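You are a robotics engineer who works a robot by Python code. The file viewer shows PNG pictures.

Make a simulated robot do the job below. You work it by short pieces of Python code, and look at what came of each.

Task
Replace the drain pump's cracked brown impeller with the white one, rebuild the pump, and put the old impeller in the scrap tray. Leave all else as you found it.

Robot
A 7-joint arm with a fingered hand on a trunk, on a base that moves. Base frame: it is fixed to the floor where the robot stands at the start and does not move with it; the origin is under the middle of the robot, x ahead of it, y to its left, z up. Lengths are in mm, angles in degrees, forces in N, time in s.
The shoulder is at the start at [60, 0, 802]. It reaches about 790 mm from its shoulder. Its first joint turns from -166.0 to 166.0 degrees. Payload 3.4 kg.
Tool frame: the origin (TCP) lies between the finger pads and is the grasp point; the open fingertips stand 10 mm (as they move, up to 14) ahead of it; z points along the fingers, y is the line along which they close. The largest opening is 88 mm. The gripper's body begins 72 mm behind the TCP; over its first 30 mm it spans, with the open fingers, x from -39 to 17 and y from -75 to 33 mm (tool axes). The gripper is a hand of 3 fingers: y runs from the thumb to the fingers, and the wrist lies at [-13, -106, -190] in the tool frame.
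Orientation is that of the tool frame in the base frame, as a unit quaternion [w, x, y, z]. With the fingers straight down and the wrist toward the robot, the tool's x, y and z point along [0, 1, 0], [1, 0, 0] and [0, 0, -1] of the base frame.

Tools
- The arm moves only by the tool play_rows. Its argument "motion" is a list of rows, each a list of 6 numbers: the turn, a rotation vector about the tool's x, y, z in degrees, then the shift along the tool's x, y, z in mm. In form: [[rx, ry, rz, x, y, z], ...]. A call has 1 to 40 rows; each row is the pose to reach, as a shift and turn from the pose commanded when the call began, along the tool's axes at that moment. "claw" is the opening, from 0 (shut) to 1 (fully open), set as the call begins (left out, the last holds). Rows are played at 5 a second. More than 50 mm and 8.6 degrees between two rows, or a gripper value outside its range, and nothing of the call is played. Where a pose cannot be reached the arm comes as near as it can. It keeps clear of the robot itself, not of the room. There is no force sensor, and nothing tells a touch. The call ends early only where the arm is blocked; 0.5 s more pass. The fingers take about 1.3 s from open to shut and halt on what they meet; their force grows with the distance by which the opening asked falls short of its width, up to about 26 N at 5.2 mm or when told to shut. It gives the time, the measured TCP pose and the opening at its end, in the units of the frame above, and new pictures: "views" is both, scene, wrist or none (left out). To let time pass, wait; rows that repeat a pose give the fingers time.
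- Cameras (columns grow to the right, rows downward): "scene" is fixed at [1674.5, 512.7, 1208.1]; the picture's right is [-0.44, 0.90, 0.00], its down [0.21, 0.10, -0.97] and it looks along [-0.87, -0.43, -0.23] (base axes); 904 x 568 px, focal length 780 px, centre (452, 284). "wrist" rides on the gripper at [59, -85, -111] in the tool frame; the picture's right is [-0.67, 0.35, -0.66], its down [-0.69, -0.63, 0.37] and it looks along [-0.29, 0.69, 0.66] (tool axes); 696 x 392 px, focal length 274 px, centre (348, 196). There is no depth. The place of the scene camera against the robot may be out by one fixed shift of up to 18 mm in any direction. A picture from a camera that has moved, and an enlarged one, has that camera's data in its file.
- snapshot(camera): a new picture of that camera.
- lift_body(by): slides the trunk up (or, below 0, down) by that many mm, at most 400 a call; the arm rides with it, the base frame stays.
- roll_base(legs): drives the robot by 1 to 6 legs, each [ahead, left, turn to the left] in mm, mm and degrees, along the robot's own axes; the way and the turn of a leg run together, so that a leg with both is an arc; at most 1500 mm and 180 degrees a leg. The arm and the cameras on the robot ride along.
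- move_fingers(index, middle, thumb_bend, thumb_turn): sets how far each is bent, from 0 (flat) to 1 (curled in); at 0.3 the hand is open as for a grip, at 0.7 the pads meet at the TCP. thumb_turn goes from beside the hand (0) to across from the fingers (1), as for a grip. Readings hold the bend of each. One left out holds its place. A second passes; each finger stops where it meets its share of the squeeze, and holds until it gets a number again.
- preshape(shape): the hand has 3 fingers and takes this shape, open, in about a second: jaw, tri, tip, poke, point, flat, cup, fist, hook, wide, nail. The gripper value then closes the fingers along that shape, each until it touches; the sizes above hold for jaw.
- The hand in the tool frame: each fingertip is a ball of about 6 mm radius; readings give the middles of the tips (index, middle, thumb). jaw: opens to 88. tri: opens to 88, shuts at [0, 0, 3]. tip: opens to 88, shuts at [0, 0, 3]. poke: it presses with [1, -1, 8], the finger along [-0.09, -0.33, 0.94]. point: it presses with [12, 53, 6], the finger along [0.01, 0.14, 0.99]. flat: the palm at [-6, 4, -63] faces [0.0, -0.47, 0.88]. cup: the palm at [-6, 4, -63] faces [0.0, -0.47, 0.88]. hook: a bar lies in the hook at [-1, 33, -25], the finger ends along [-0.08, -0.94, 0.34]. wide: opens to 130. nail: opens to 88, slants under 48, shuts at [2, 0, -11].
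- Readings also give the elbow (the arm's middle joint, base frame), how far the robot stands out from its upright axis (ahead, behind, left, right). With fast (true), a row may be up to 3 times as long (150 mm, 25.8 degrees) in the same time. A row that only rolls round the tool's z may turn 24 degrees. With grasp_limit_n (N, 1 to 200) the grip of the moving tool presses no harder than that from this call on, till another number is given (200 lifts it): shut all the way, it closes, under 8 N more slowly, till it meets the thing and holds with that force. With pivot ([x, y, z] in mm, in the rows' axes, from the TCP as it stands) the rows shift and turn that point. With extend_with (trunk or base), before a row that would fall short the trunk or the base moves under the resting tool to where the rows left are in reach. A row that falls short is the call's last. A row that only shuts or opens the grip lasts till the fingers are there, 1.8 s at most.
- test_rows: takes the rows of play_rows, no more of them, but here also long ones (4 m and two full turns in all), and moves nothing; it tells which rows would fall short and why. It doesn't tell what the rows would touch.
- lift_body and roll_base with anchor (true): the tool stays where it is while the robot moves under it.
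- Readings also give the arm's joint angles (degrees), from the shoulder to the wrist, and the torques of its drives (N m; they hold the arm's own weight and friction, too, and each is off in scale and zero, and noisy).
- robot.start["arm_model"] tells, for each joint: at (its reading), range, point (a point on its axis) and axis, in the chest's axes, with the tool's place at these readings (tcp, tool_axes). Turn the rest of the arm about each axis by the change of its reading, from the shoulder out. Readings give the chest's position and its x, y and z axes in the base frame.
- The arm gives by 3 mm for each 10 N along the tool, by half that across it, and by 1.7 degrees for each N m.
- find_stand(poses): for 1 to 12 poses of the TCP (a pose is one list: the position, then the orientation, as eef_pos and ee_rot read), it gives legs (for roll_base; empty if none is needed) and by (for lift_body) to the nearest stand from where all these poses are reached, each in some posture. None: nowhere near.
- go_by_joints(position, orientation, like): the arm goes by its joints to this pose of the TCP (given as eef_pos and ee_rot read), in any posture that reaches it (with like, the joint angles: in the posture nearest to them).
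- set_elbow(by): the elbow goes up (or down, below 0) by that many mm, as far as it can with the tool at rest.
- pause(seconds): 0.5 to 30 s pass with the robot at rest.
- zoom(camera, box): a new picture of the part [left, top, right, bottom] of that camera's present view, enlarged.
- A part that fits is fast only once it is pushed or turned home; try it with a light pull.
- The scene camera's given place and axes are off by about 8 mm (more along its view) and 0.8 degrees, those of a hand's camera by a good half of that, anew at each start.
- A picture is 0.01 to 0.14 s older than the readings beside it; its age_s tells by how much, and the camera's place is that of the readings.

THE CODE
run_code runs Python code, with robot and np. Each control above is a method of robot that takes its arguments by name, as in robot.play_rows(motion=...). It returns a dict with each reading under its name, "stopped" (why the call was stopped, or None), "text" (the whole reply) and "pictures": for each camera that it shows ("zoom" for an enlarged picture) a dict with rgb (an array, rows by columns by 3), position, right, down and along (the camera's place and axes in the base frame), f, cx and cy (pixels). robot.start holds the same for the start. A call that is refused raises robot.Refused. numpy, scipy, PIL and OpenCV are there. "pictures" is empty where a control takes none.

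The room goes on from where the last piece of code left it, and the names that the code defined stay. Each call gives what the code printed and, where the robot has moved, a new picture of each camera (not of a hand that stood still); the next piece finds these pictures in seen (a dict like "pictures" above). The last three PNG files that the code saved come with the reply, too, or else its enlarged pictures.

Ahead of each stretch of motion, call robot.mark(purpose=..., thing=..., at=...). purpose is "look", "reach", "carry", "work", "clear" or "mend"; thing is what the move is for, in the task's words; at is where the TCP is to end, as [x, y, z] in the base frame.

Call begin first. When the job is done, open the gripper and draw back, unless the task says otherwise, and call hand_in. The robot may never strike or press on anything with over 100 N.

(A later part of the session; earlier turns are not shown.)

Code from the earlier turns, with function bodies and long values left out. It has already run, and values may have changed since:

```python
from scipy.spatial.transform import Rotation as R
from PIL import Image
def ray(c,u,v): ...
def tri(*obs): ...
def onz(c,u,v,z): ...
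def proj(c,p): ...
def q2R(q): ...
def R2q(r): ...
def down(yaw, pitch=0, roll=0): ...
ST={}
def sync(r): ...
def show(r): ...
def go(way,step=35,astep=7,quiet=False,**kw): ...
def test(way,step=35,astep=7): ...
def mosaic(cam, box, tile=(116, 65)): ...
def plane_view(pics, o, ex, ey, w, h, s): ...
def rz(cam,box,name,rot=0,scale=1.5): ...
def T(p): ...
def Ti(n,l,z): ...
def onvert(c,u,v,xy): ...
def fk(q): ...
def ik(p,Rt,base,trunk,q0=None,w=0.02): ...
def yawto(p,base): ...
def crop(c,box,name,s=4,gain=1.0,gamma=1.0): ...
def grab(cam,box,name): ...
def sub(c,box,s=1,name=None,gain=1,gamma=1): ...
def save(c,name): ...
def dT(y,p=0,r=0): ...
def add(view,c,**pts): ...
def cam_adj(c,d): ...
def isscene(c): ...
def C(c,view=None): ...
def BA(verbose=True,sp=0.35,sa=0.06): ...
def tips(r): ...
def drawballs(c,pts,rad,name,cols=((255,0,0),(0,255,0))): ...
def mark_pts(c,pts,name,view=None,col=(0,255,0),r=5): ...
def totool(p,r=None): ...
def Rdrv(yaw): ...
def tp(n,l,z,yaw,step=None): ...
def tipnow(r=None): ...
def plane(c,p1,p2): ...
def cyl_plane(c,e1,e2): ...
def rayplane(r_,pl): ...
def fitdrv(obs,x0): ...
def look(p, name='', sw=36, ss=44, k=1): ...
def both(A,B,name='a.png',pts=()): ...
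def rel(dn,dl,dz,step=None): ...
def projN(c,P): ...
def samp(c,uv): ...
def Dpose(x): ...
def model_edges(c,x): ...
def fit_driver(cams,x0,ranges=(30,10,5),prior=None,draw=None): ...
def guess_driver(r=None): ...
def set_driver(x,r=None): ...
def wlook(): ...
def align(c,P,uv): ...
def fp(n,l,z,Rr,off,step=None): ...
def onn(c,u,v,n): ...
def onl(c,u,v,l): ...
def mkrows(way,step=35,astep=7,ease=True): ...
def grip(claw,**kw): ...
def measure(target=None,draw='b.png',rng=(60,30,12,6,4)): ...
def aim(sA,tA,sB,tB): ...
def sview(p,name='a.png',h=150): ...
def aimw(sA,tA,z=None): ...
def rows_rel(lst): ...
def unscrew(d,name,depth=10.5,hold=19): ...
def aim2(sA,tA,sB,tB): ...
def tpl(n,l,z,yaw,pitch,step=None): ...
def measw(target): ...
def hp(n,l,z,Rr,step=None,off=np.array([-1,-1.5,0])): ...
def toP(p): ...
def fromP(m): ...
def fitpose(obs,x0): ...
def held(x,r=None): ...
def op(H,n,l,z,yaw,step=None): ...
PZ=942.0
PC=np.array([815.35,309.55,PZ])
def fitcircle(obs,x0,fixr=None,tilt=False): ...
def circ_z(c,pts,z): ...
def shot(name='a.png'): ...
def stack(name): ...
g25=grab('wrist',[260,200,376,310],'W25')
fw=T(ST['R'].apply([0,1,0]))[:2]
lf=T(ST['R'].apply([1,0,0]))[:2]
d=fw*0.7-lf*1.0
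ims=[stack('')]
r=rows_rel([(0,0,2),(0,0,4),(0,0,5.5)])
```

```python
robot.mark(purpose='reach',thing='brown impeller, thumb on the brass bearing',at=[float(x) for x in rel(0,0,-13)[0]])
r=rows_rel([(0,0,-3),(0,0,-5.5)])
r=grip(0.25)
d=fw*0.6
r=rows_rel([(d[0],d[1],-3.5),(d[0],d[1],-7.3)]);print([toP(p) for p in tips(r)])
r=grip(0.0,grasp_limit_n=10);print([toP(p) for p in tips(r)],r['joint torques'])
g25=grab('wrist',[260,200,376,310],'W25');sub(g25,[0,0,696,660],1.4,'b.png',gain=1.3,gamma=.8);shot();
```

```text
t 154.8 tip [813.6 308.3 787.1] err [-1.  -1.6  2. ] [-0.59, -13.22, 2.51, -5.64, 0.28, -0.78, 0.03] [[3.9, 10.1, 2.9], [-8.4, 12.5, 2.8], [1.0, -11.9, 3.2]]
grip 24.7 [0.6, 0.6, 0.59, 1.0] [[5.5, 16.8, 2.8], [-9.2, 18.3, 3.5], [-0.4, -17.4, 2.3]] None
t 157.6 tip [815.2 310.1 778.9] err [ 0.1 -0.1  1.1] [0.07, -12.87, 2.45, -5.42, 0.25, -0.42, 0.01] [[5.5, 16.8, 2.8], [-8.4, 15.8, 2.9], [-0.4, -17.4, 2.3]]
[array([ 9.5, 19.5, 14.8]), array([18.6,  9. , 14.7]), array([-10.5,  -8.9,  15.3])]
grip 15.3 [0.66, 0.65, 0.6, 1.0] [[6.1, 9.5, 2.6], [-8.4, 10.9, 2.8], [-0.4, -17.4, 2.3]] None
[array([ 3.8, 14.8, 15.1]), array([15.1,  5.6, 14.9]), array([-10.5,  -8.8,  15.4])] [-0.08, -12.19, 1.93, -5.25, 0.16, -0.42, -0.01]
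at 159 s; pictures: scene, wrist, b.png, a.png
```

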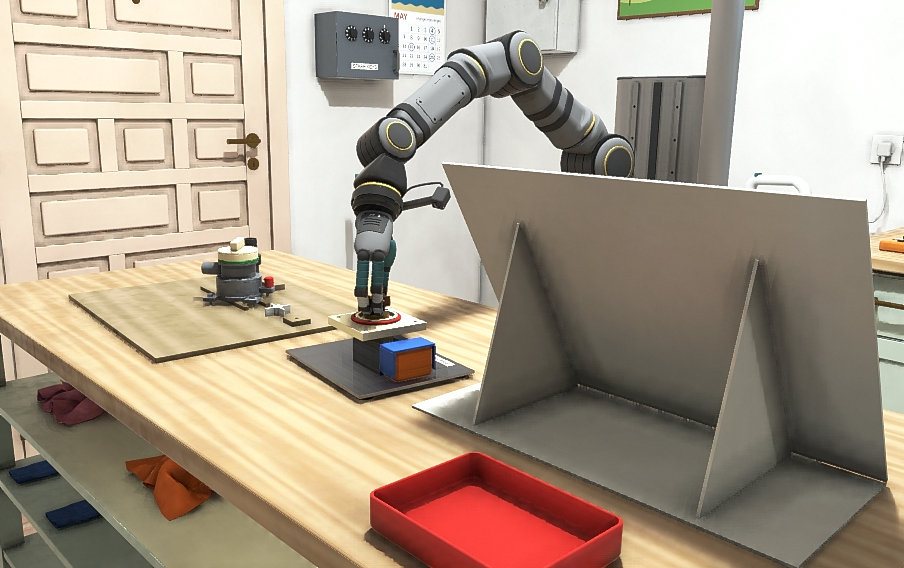

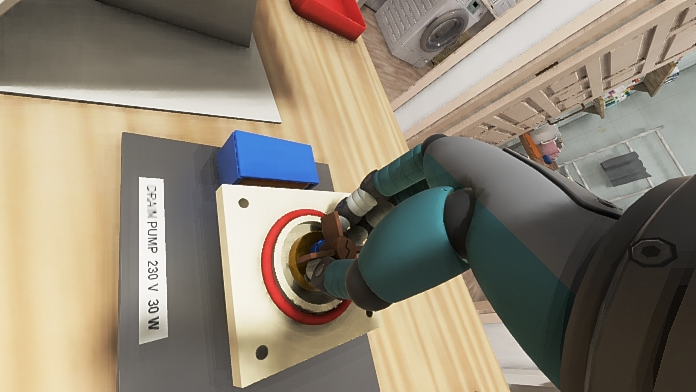

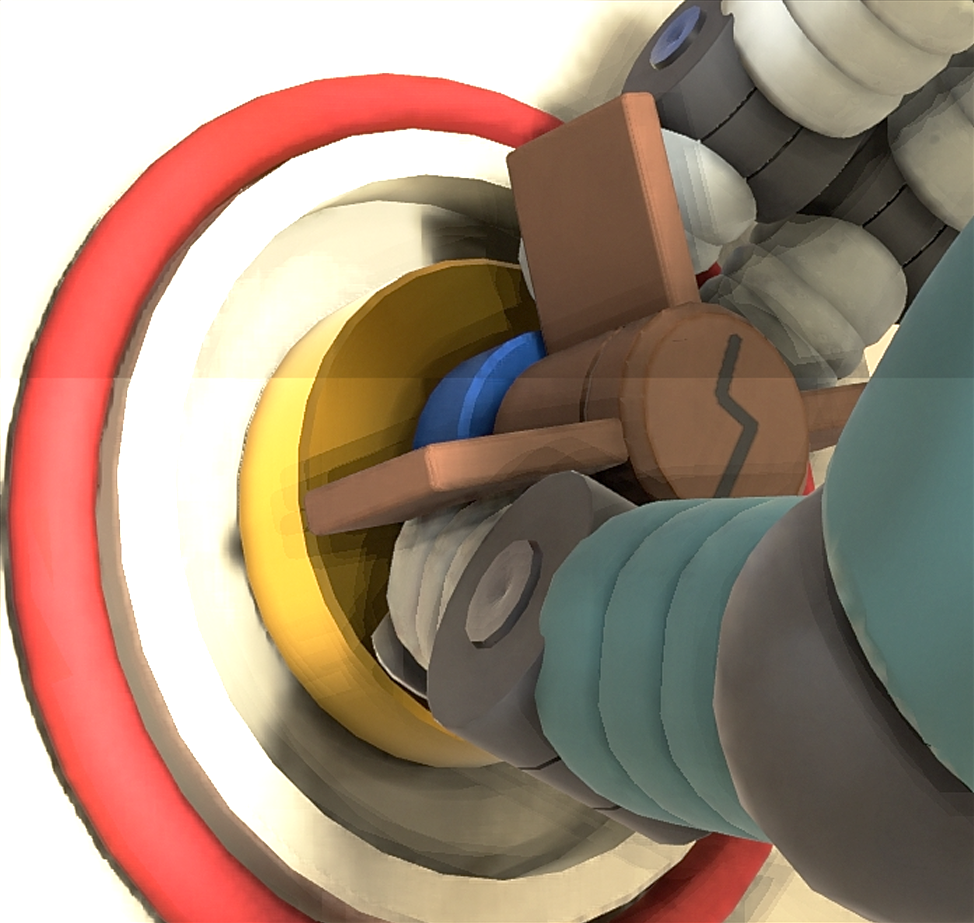

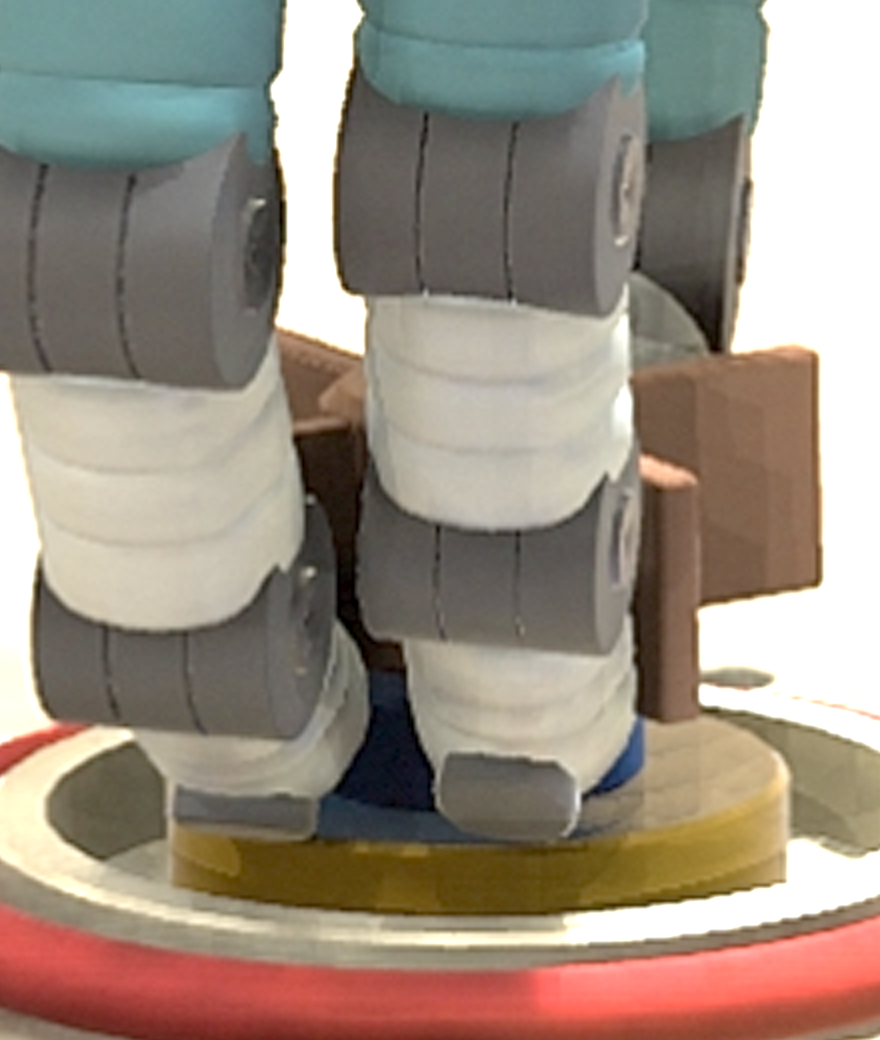

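```python
TH=np.array([-0.4,-17.4,2.3]);th0=ST['p']+ST['R'].apply(TH);Rb0=ST['R']
def lever(pitch,press):
    Rr=Rb0*R.from_rotvec([-np.radians(pitch),0,0]);return (th0-np.array([0,0,press])-Rr.apply(TH),Rr,2)
robot.mark(purpose='work',thing='brown impeller',at=[float(x) for x in lever(14,4)[0]])
r=go([lever(2,3),lever(10,4)],astep=2.5);print(r['fingertips'],[toP(p) for p in tips(r)])
g25=grab('wrist',[260,200,376,310],'W25');sub(g25,[0,0,696,660],1.4,'b.png',gain=1.3,gamma=.8);shot();
```

```text
{'stopped': None, 'clock': 160.4, 'eef_pos': [872.3, 13.3, 962.3], 'ee_rot': [0.047, 0.589, 0.804, 0.068], 'width': 16.0, 'bend': [0.68, 0.65, 0.61, 1.0], 'joint angles': [23.3, 45.9, 33.6, 84.6, 20.7, 19.9, -61.3], 'joint torques': [-0.11, -9.61, 2.56, -4.32, 0.11, -0.69, -0.05], 'robot x, y, heading': [251.4, 139.5, -20.4], 'trunk travel left (down, up)': [-583.0, 7.0], 'elbow': [468.7, -8.9, 1270.5]}
err [-2.1 -1.3  4.8] [0.1 0.6 0.1]
[[4.4, 10.2, 3.6], [-9.3, 12.0, 3.7], [0.7, -13.9, 1.9]] [array([ 4. , 11.9, 18.4]), array([15. ,  3.5, 18.6]), array([-10.3,  -7.7,  16.1])]
at 160 s; pictures: scene, wrist, b.png, a.png
```

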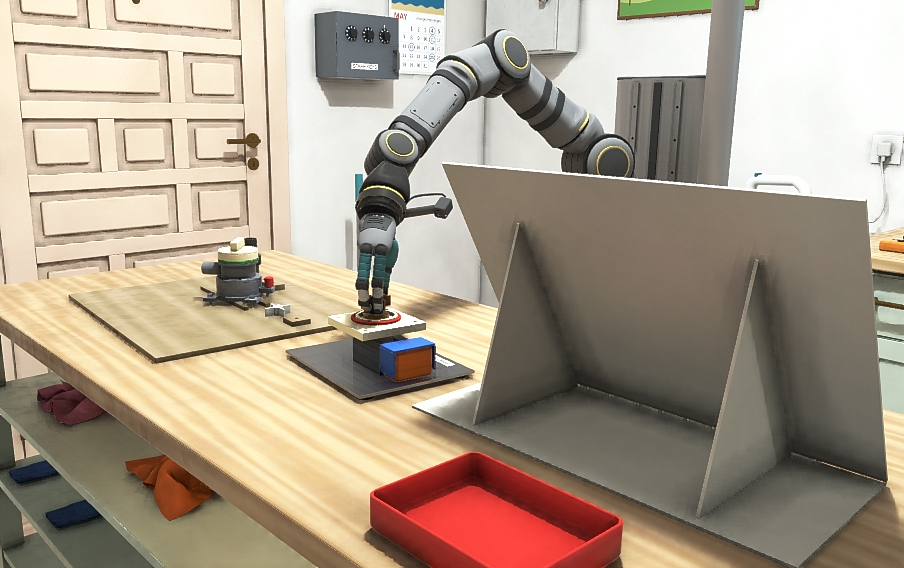

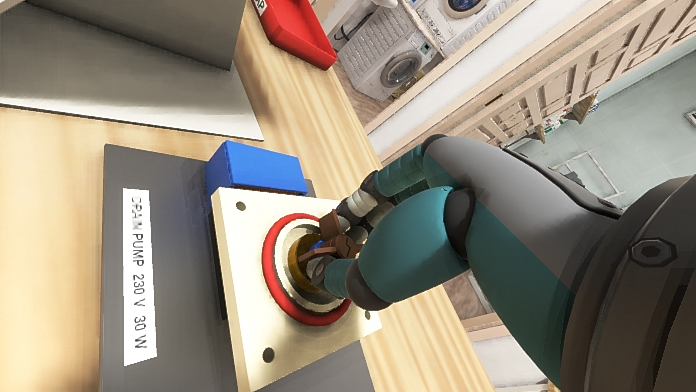

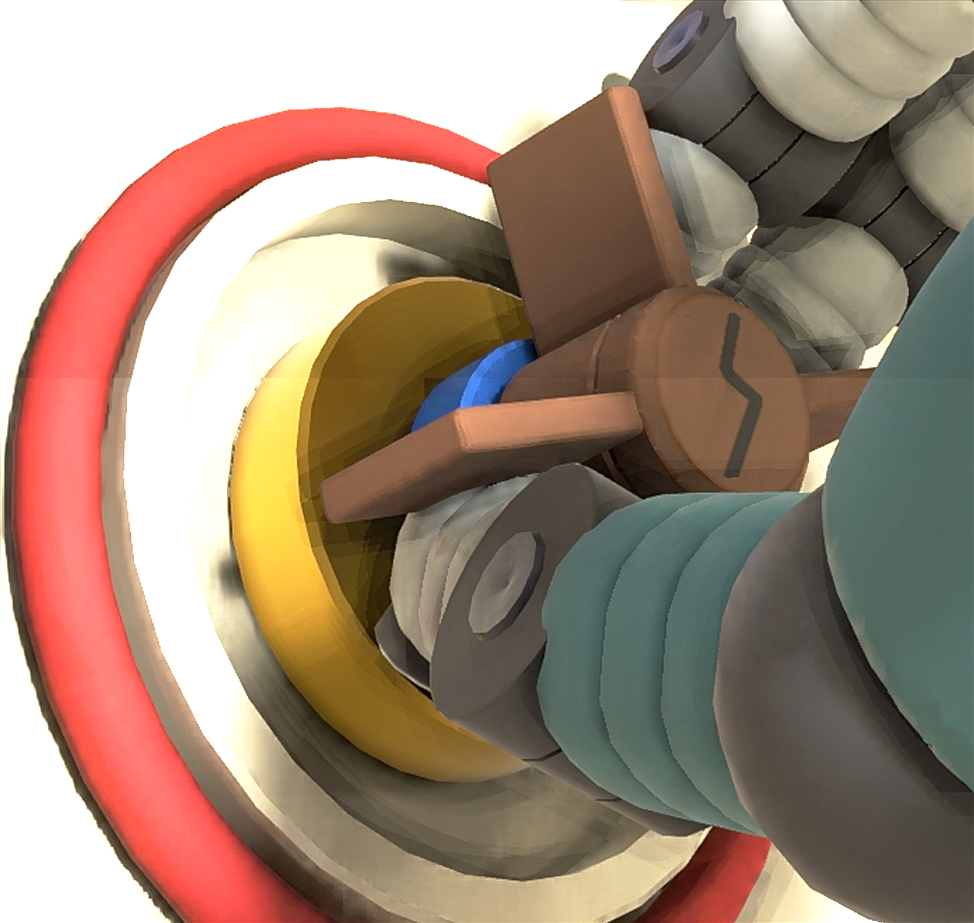

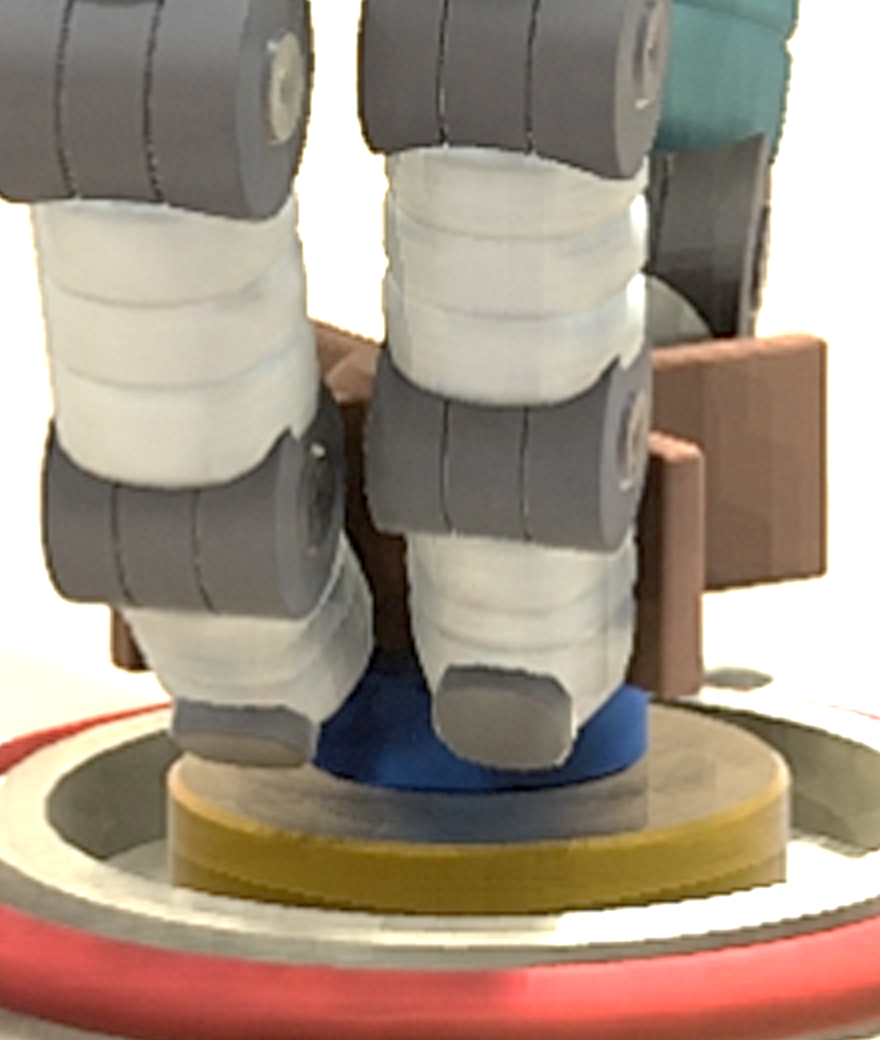

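```python
FW=T(dT(37.5).apply([0,1,0]));LF=T(dT(37.5).apply([1,0,0]));TH=np.array([0,-18.5,2.3])
def lev(rr,z,pitch,step=3):
    Rr=dT(37.5,pitch);c_=PC*[1,1,0]-FW*rr+LF*1.0+[0,0,z];return (Ti(*c_)-Rr.apply(TH),Rr,step)
robot.mark(purpose='reach',thing='brown impeller, thumb on the rim of the brass bearing',at=[float(x) for x in lev(20.2,951,12)[0]])
r=rows_rel([(0,0,4.5)]);r=grip(0.31,grasp_limit_n=200);sync(r)
print([toP(p) for p in tips(r)])
r=go([lev(20.0,958,12),lev(20.0,952,12)]);print(r['fingertips'],[toP(p) for p in tips(r)])
g25=grab('wrist',[260,200,376,310],'W25');sub(g25,[0,0,696,660],1.4,'b.png',gain=1.3,gamma=.8);shot();
```

```text
t 161.0 tip [837.  327.5 783. ] err [-0.8 -1.5 -0.3] [-0.15, -12.77, 4.13, -6.48, 0.4, -0.93, 0.0] [[4.4, 10.2, 3.6], [-8.7, 11.3, 2.6], [-0.3, -15.0, 2.1]]
grip 28.4 [0.58, 0.58, 0.57, 1.0] [[5.7, 19.0, 2.8], [-8.6, 19.5, 2.5], [-0.5, -20.1, 2.1]] None
[array([10.3, 21.9, 22. ]), array([20.7, 12.1, 22.4]), array([-12.6,  -9.8,  16. ])]
{'stopped': None, 'clock': 164.2, 'eef_pos': [868.5, 11.2, 960.4], 'ee_rot': [0.063, 0.589, 0.801, 0.085], 'width': 26.1, 'bend': [0.57, 0.58, 0.59, 1.0], 'joint angles': [28.9, 47.0, 39.3, 88.1, 22.0, 16.1, -66.3], 'joint torques': [-0.06, -10.12, 2.8, -3.36, 0.04, -0.12, 0.01], 'robot x, y, heading': [251.4, 139.5, -20.4], 'trunk travel left (down, up)': [-583.0, 7.0], 'elbow': [459.1, -23.1, 1266.7]}
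err [-1.  -1.1  2.3] [ 0.  -0.2 -0.2]
[[4.8, 20.4, 3.3], [-8.6, 19.5, 2.5], [-0.6, -18.6, 1.4]] [array([ 8.5, 15.6, 19.5]), array([17.2,  5.4, 20.1]), array([-15. , -15.4,  13.1])]
at 164 s; pictures: scene, wrist, b.png, a.png
```

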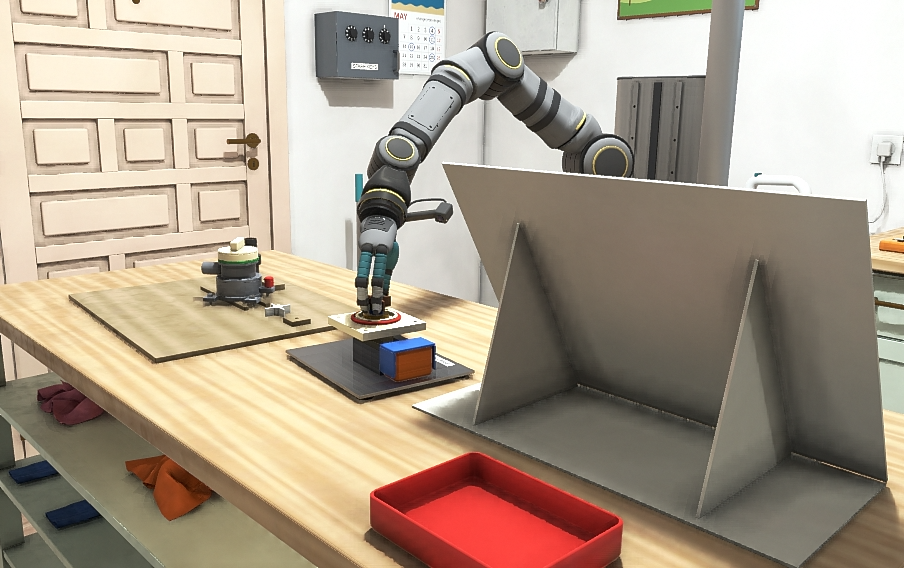

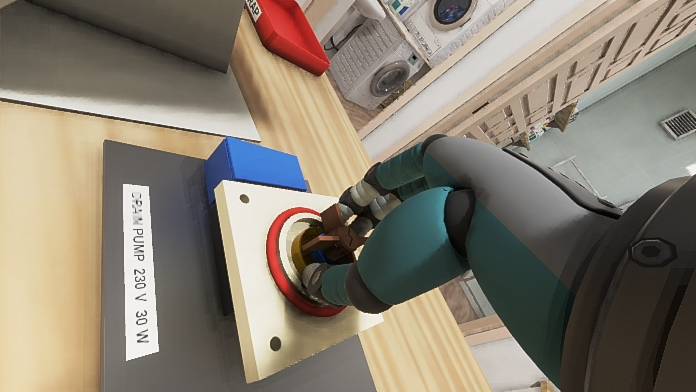

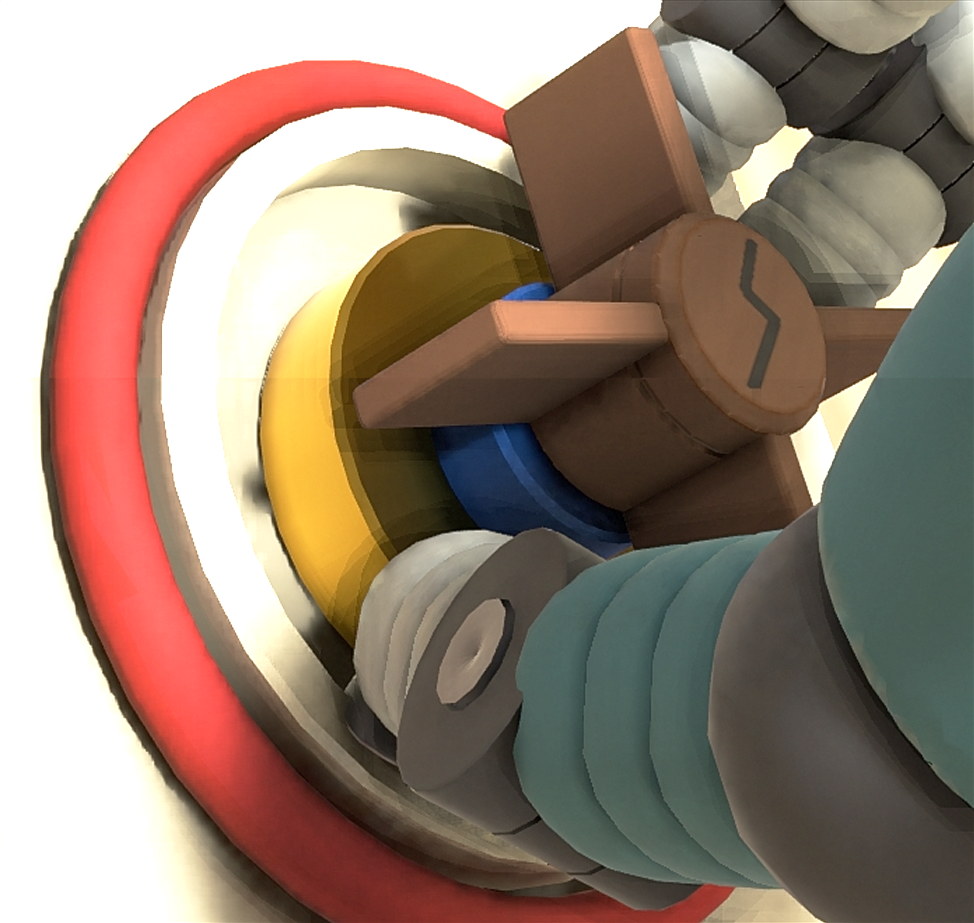

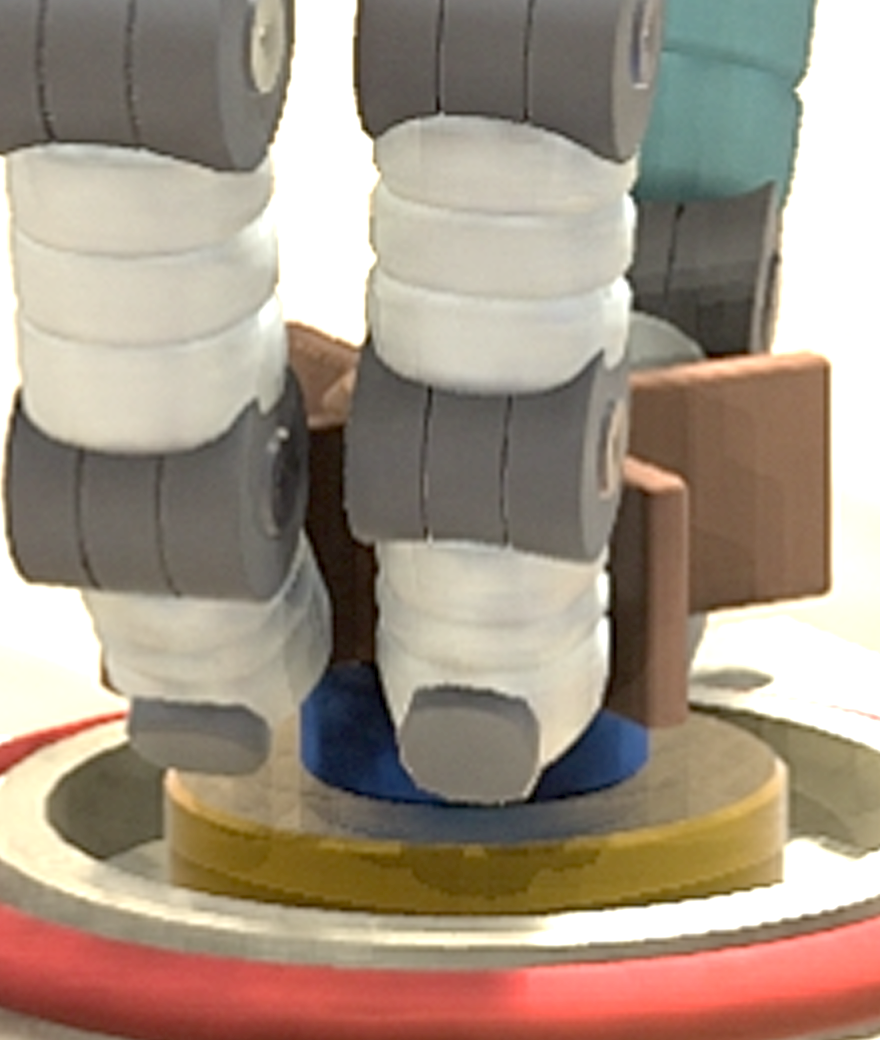

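```python
r=grip(0.0,grasp_limit_n=18);print([toP(p) for p in tips(r)],r['joint torques'])
ims=[stack('')]
robot.mark(purpose='work',thing='brown impeller',at=[float(x) for x in lev(20,949,24)[0]])
r=go([lev(20.0,950,14,1.5),lev(20.0,949.5,22,2)],astep=2.0);print(r['fingertips'],[toP(p) for p in tips(r)])
ims.append(stack(''));Image.fromarray(np.hstack(ims)).save('a.png')
g25=grab('wrist',[260,200,376,310],'W25');sub(g25,[0,0,696,660],1.4,'b.png',gain=1.3,gamma=.8);
```

```text
grip 16.5 [0.65, 0.62, 0.62, 1.0] [[5.7, 11.9, 2.9], [-9.1, 14.9, 2.7], [-0.4, -15.4, 1.4]] None
[array([ 1.7, 11.4, 17.6]), array([14.2,  2.9, 18.5]), array([-13.1, -12.1,  13.4])] [-0.67, -9.87, 2.06, -3.63, -0.06, -0.11, 0.03]
{'stopped': None, 'clock': 166.9, 'eef_pos': [866.2, 10.1, 961.5], 'ee_rot': [0.109, 0.583, 0.791, 0.149], 'width': 15.4, 'bend': [0.65, 0.62, 0.62, 1.0], 'joint angles': [44.0, 56.3, 56.4, 94.7, 21.4, 6.6, -78.6], 'joint torques': [-1.31, -8.56, 4.31, -2.95, -0.04, -0.24, 0.01], 'robot x, y, heading': [251.4, 139.5, -20.4], 'trunk travel left (down, up)': [-583.0, 7.0], 'elbow': [430.7, -74.4, 1237.6]}
err [-2.  -1.8  2.9] [-0.1  0.7 -0.3]
[[3.2, 10.7, 2.6], [-9.6, 13.7, 3.3], [0.0, -11.9, 2.3]] [array([ 1.2,  5.6, 21. ]), array([12.4, -1.4, 21.4]), array([-11.6, -11.6,  13. ])]
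at 167 s; pictures: scene, wrist, a.png, b.png
```

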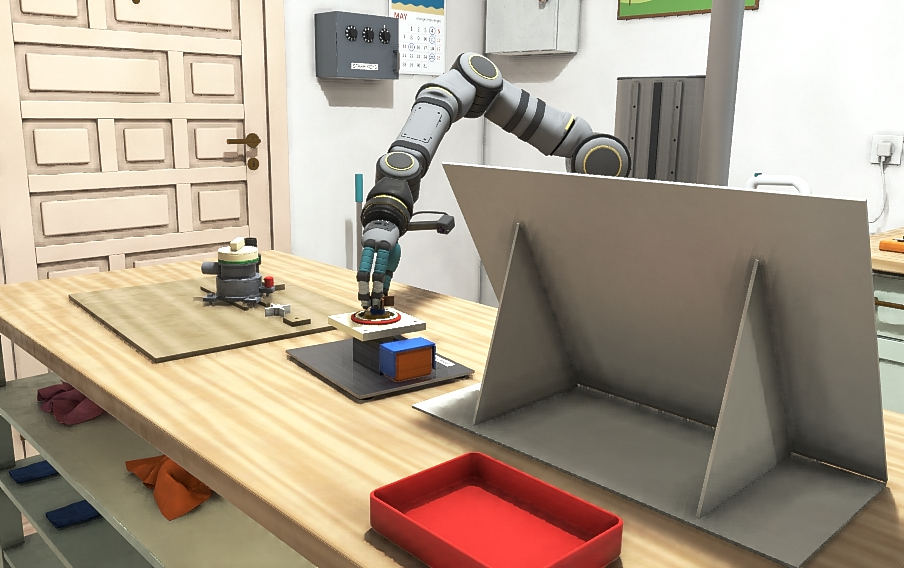

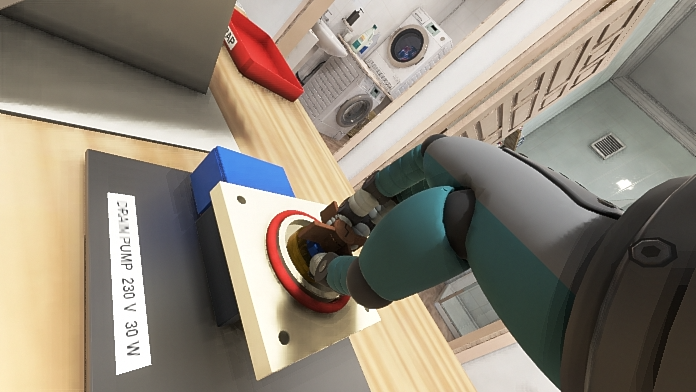

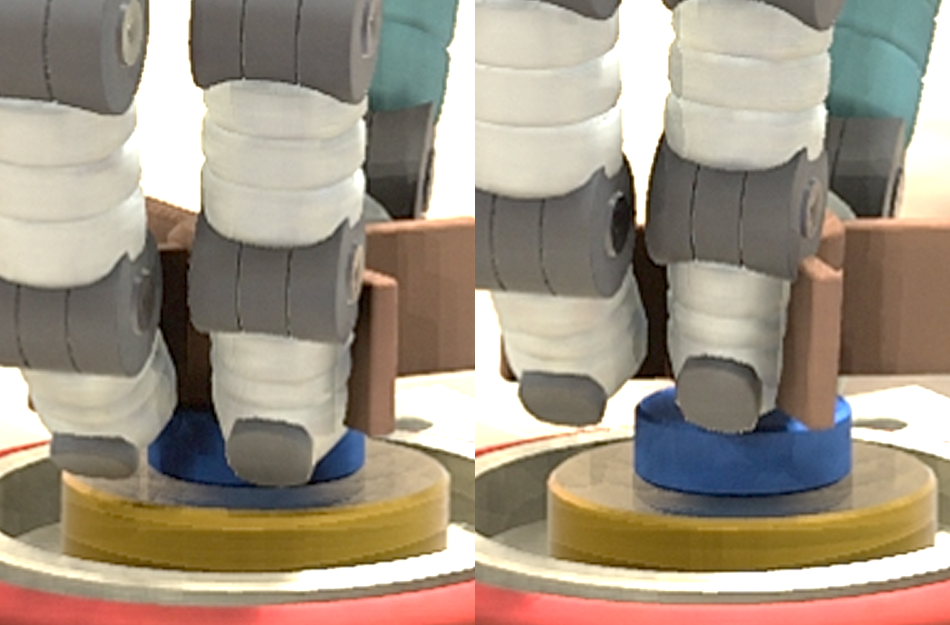

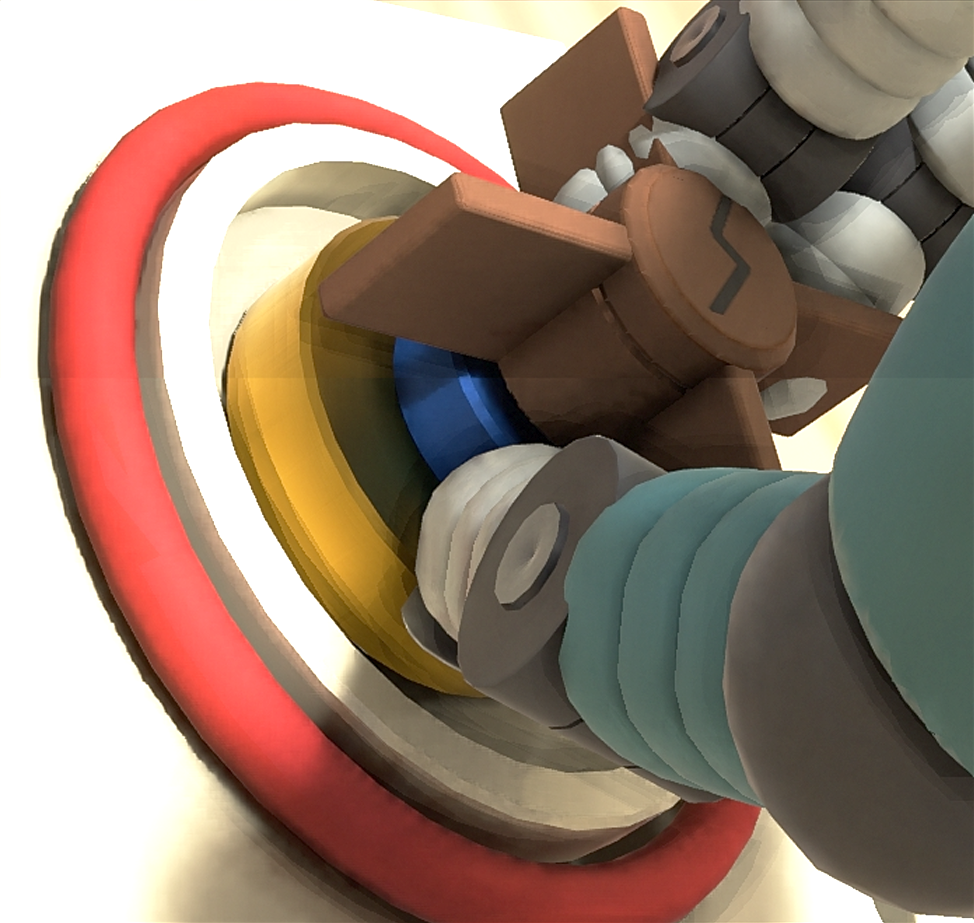

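```python
s26=grab('scene',[300,250,450,345],'S26');sx=sub(s26,[320,230,620,470],4,'a.png',gain=1.6,gamma=0.7)
g26=g25;w=sub(g25,[0,0,696,660],1.4)
```

```text
at 167 s; pictures: a.png
```

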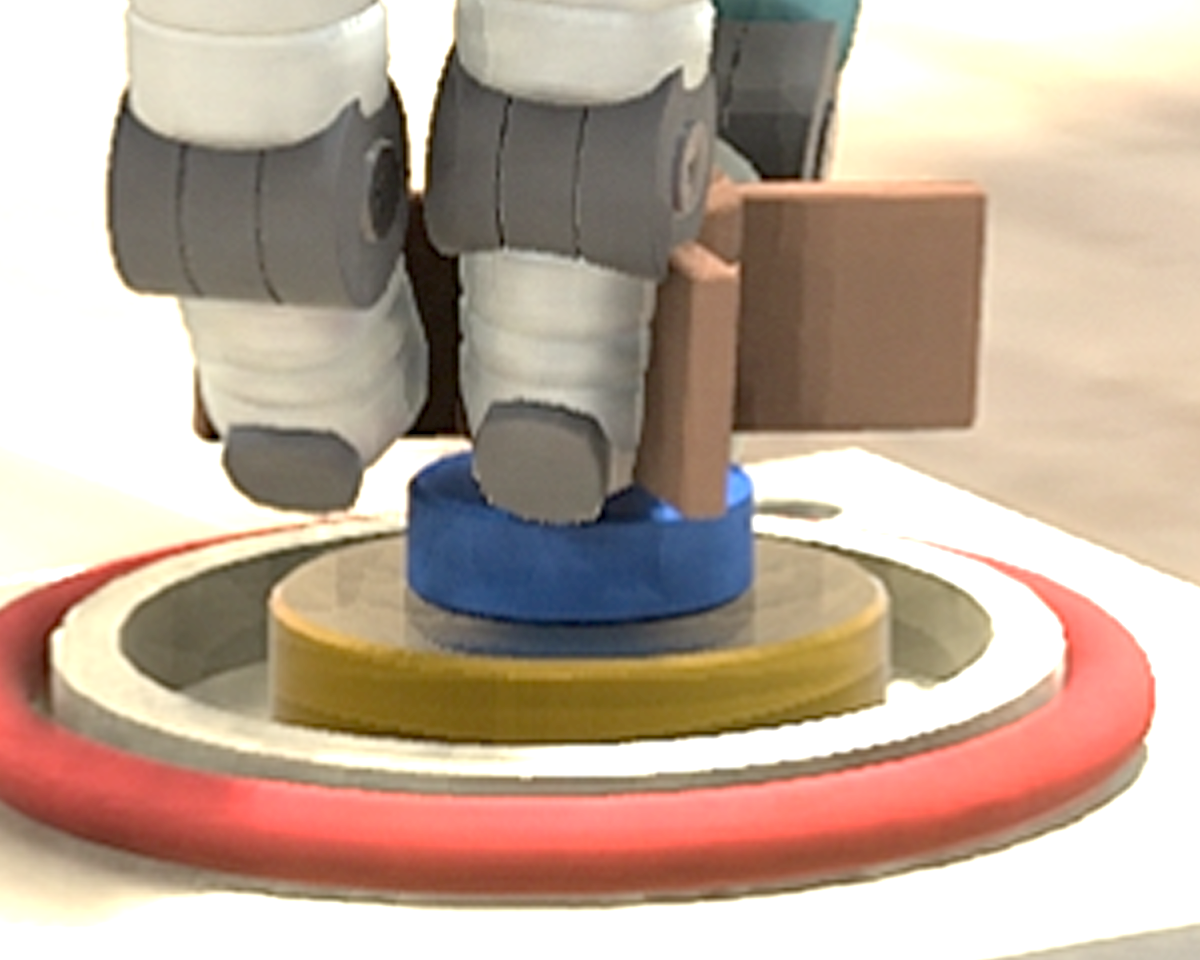

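```python
sxc=C(sx);wc=C(w)
print('hole check',toP(onz(C(seen['wrist']),284,338,PZ)),toP(onz(C(seen['wrist']),241,200,PZ)))
ob=[(sxc,[-21,0,13],(982,188)),(sxc,[-21,0,0],(972,426)),(sxc,[0,21,13],(717,275)),(sxc,[0,21,0],(705,517)),(sxc,[21,0,0],(200,435)),
(wc,[-21,0,13],(463,186)),(wc,[-21,0,0],(324,300)),(wc,[0,21,13],(632,12)),(wc,[-1.25,21,0],(500,110)),(wc,[0,0,14.2],(710,268))]
xi=fitpose(ob,np.r_[Ti(PC[0],PC[1],958),0,0,-25]);print(toP(xi[:3]))
print(T(ST['p']),T(ST['last']['eef_pos']))
```

```text
hole check [-36.3 -36.1   0. ] [-36.2  33.6   0. ]
pose [812.5 308.3 958.1] lean [-3.9 -0.1] yaw -21.7 res [ 2. -4. -1.  0. -0. -4. -1.  3. -4.  4. -4. -0. -9.  5.  4. -2. -3.  1.
 17. -9.]
[-2.7 -1.6 16.1]
[811.8 308.1 958.6] [810.5 305.7 961.5]
at 167 s; pictures: none, as the robot has not moved
```

```python
TH2=np.array([0,-12.5,2.3]);th1=ST['p']+ST['R'].apply(TH2)
def lev2(pitch,fwd=0,dz=0):
    Rr=dT(37.5,pitch);return (th1+Ti(*(FW*fwd))+[0,0,dz]-Rr.apply(TH2),Rr,2)
test([lev2(34,1.5,-0.5)],astep=2)
robot.mark(purpose='work',thing='brown impeller',at=[float(x) for x in lev2(32,1.5,-0.5)[0]])
r=go([lev2(32,1.5,-0.5)],astep=2.0);print(r['fingertips'],[toP(p) for p in tips(r)])
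def look2():
    global s26,g26,sx,w
    s26=grab('scene',[300,250,450,345],'S26');sx=sub(s26,[320,210,620,470],3.5,'a.png',gain=1.6,gamma=0.7)
    g26=grab('wrist',[260,190,376,310],'W25');w=sub(g26,[0,0,696,720],1.4,'b.png',gain=1.3,gamma=.8)
look2()
```

```text
7 every row is in reach
fingertips at the last pose, as now bent (base frame): [[878.0, 17.0, 964.0], [884.0, 5.0, 965.0], [860.0, 8.0, 951.0]]
{'stopped': None, 'clock': 168.7, 'eef_pos': [863.8, 9.7, 963.1], 'ee_rot': [0.161, 0.572, 0.775, 0.215], 'width': 15.1, 'bend': [0.64, 0.62, 0.62, 1.0], 'joint angles': [55.2, 72.1, 69.8, 99.4, 14.0, -0.5, -88.3], 'joint torques': [-3.1, -7.82, 5.37, -2.49, -0.04, -0.3, 0.03], 'robot x, y, heading': [251.4, 139.5, -20.4], 'trunk travel left (down, up)': [-583.0, 7.0], 'elbow': [401.3, -116.6, 1179.7]}
err [-4.6 -2.2  3.3] [-0.4  0.7 -0.4]
[[2.7, 12.9, 2.9], [-10.2, 14.2, 2.1], [-1.4, -13.2, 2.3]] [array([ 0.8,  4.9, 25.3]), array([10.3, -3.8, 26.7]), array([-12.4, -14. ,  12.3])]
at 169 s; pictures: scene, wrist, a.png, b.png
```

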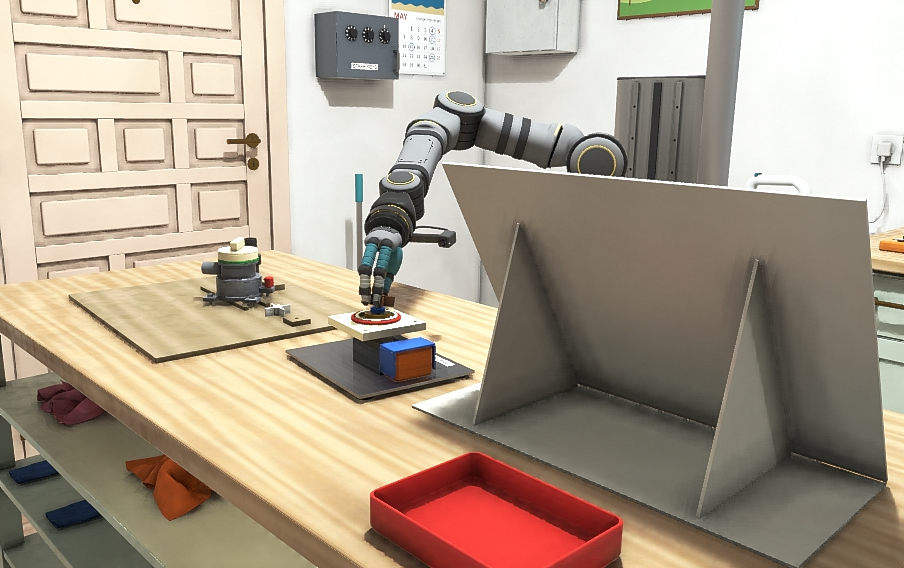

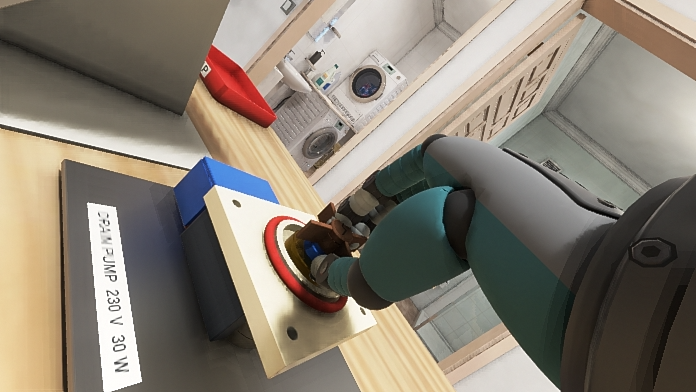

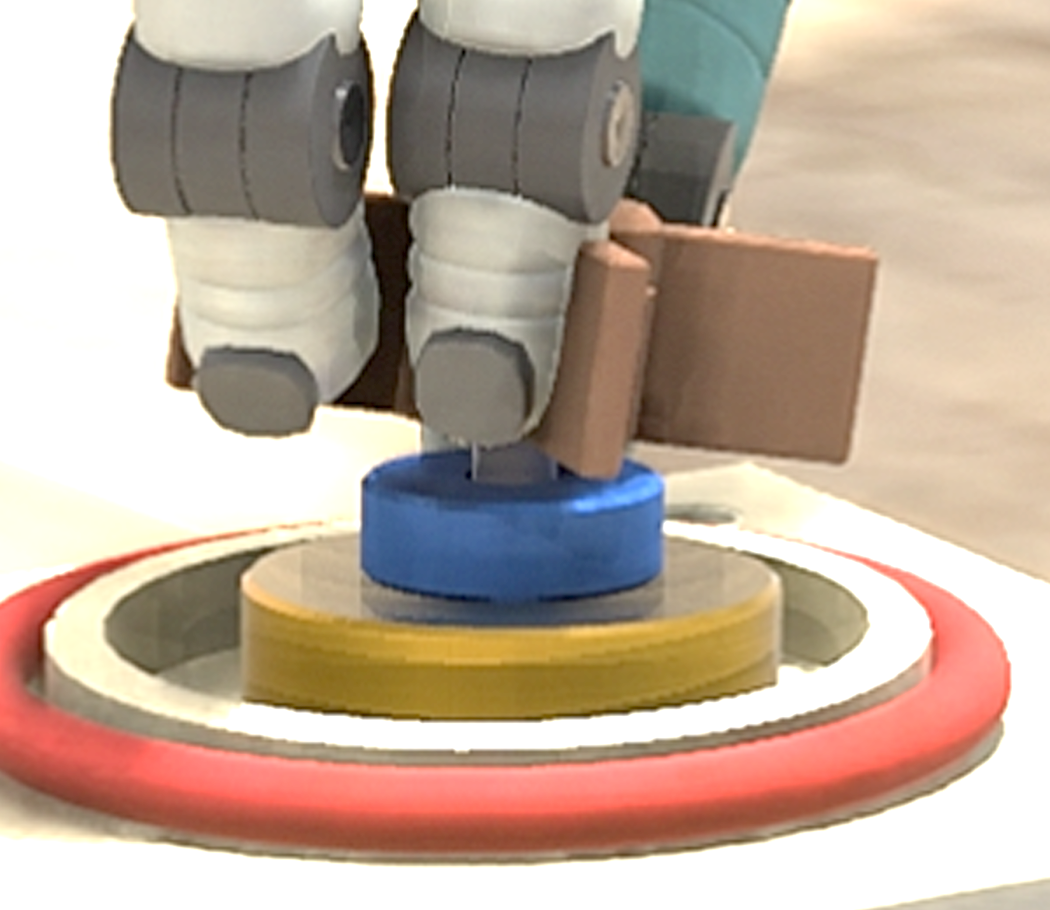

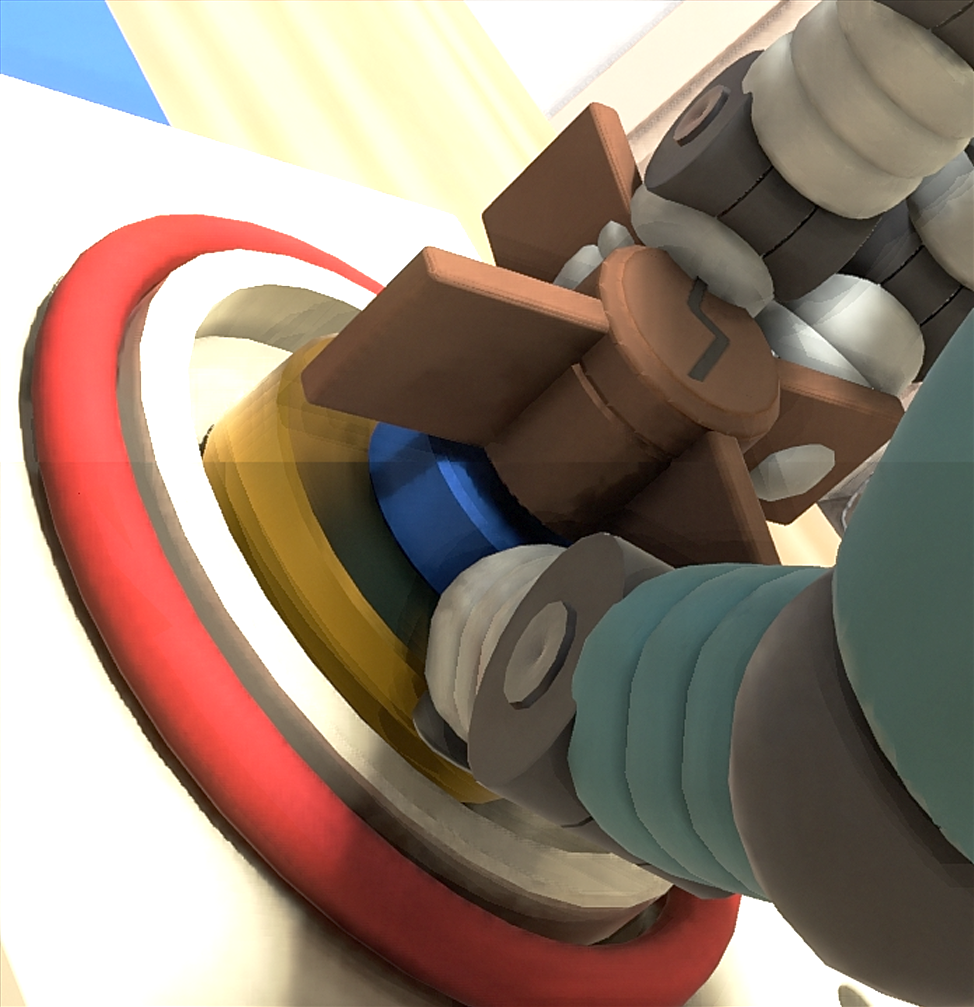

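```python
import inspect
print(ST['p'], T(ST['p']) if True else None)
r=ST['last']
print(r['text'])
```

```text
[868.4  11.9 959.8] [811.9 308.2 959.8]
clock: 168.7
eef_pos: [863.8, 9.7, 963.1]
ee_rot: [0.161, 0.572, 0.775, 0.215]
width: 15.1
shape: jaw
bend: [0.64, 0.62, 0.62, 1.0]
fingertips: [[2.7, 12.9, 2.9], [-10.2, 14.2, 2.1], [-1.4, -13.2, 2.3]]
joint angles: [55.2, 72.1, 69.8, 99.4, 14.0, -0.5, -88.3]
joint torques: [-3.1, -7.82, 5.37, -2.49, -0.04, -0.3, 0.03]
elbow: [401.3, -116.6, 1179.7]
joints allow a turn about the tool's z of: [200.0, -110.0]
trunk travel left (down, up): [-583.0, 7.0]
robot x, y, heading: [251.4, 139.5, -20.4]
stands out: [655.0, 277.0, 268.0, 276.0]
chest position: [249.7, 139.5, 1110.1]
chest axes: [[0.9381, -0.3464, 0.0017], [0.3464, 0.9381, 0.0005], [-0.0017, 0.0001, 1.0]]
at 169 s; pictures: none, as the robot has not moved
```

```python
look2()
print(TH,TH2,th1,T(th1),FW,LF,PC)
print(T(tips(ST['last'])[0]),T(tips(ST['last'])[1]),T(tips(ST['last'])[2]))
p=robot.snapshot(camera='scene')['pictures']['scene'];Image.fromarray(p['rgb']).save('c.png')
```

```text
[  0.  -18.5   2.3] [  0.  -12.5   2.3] [858.    8.6 951.7] [803.3 301.6 951.7] [0.8 0.6 0. ] [-0.6  0.8  0. ] [815.4 309.6 942. ]
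[816.8 314.3 967.3] [825.1 304.4 968.7] [801.2 297.3 954.3]
at 169 s; pictures: a.png, b.png, c.png
```

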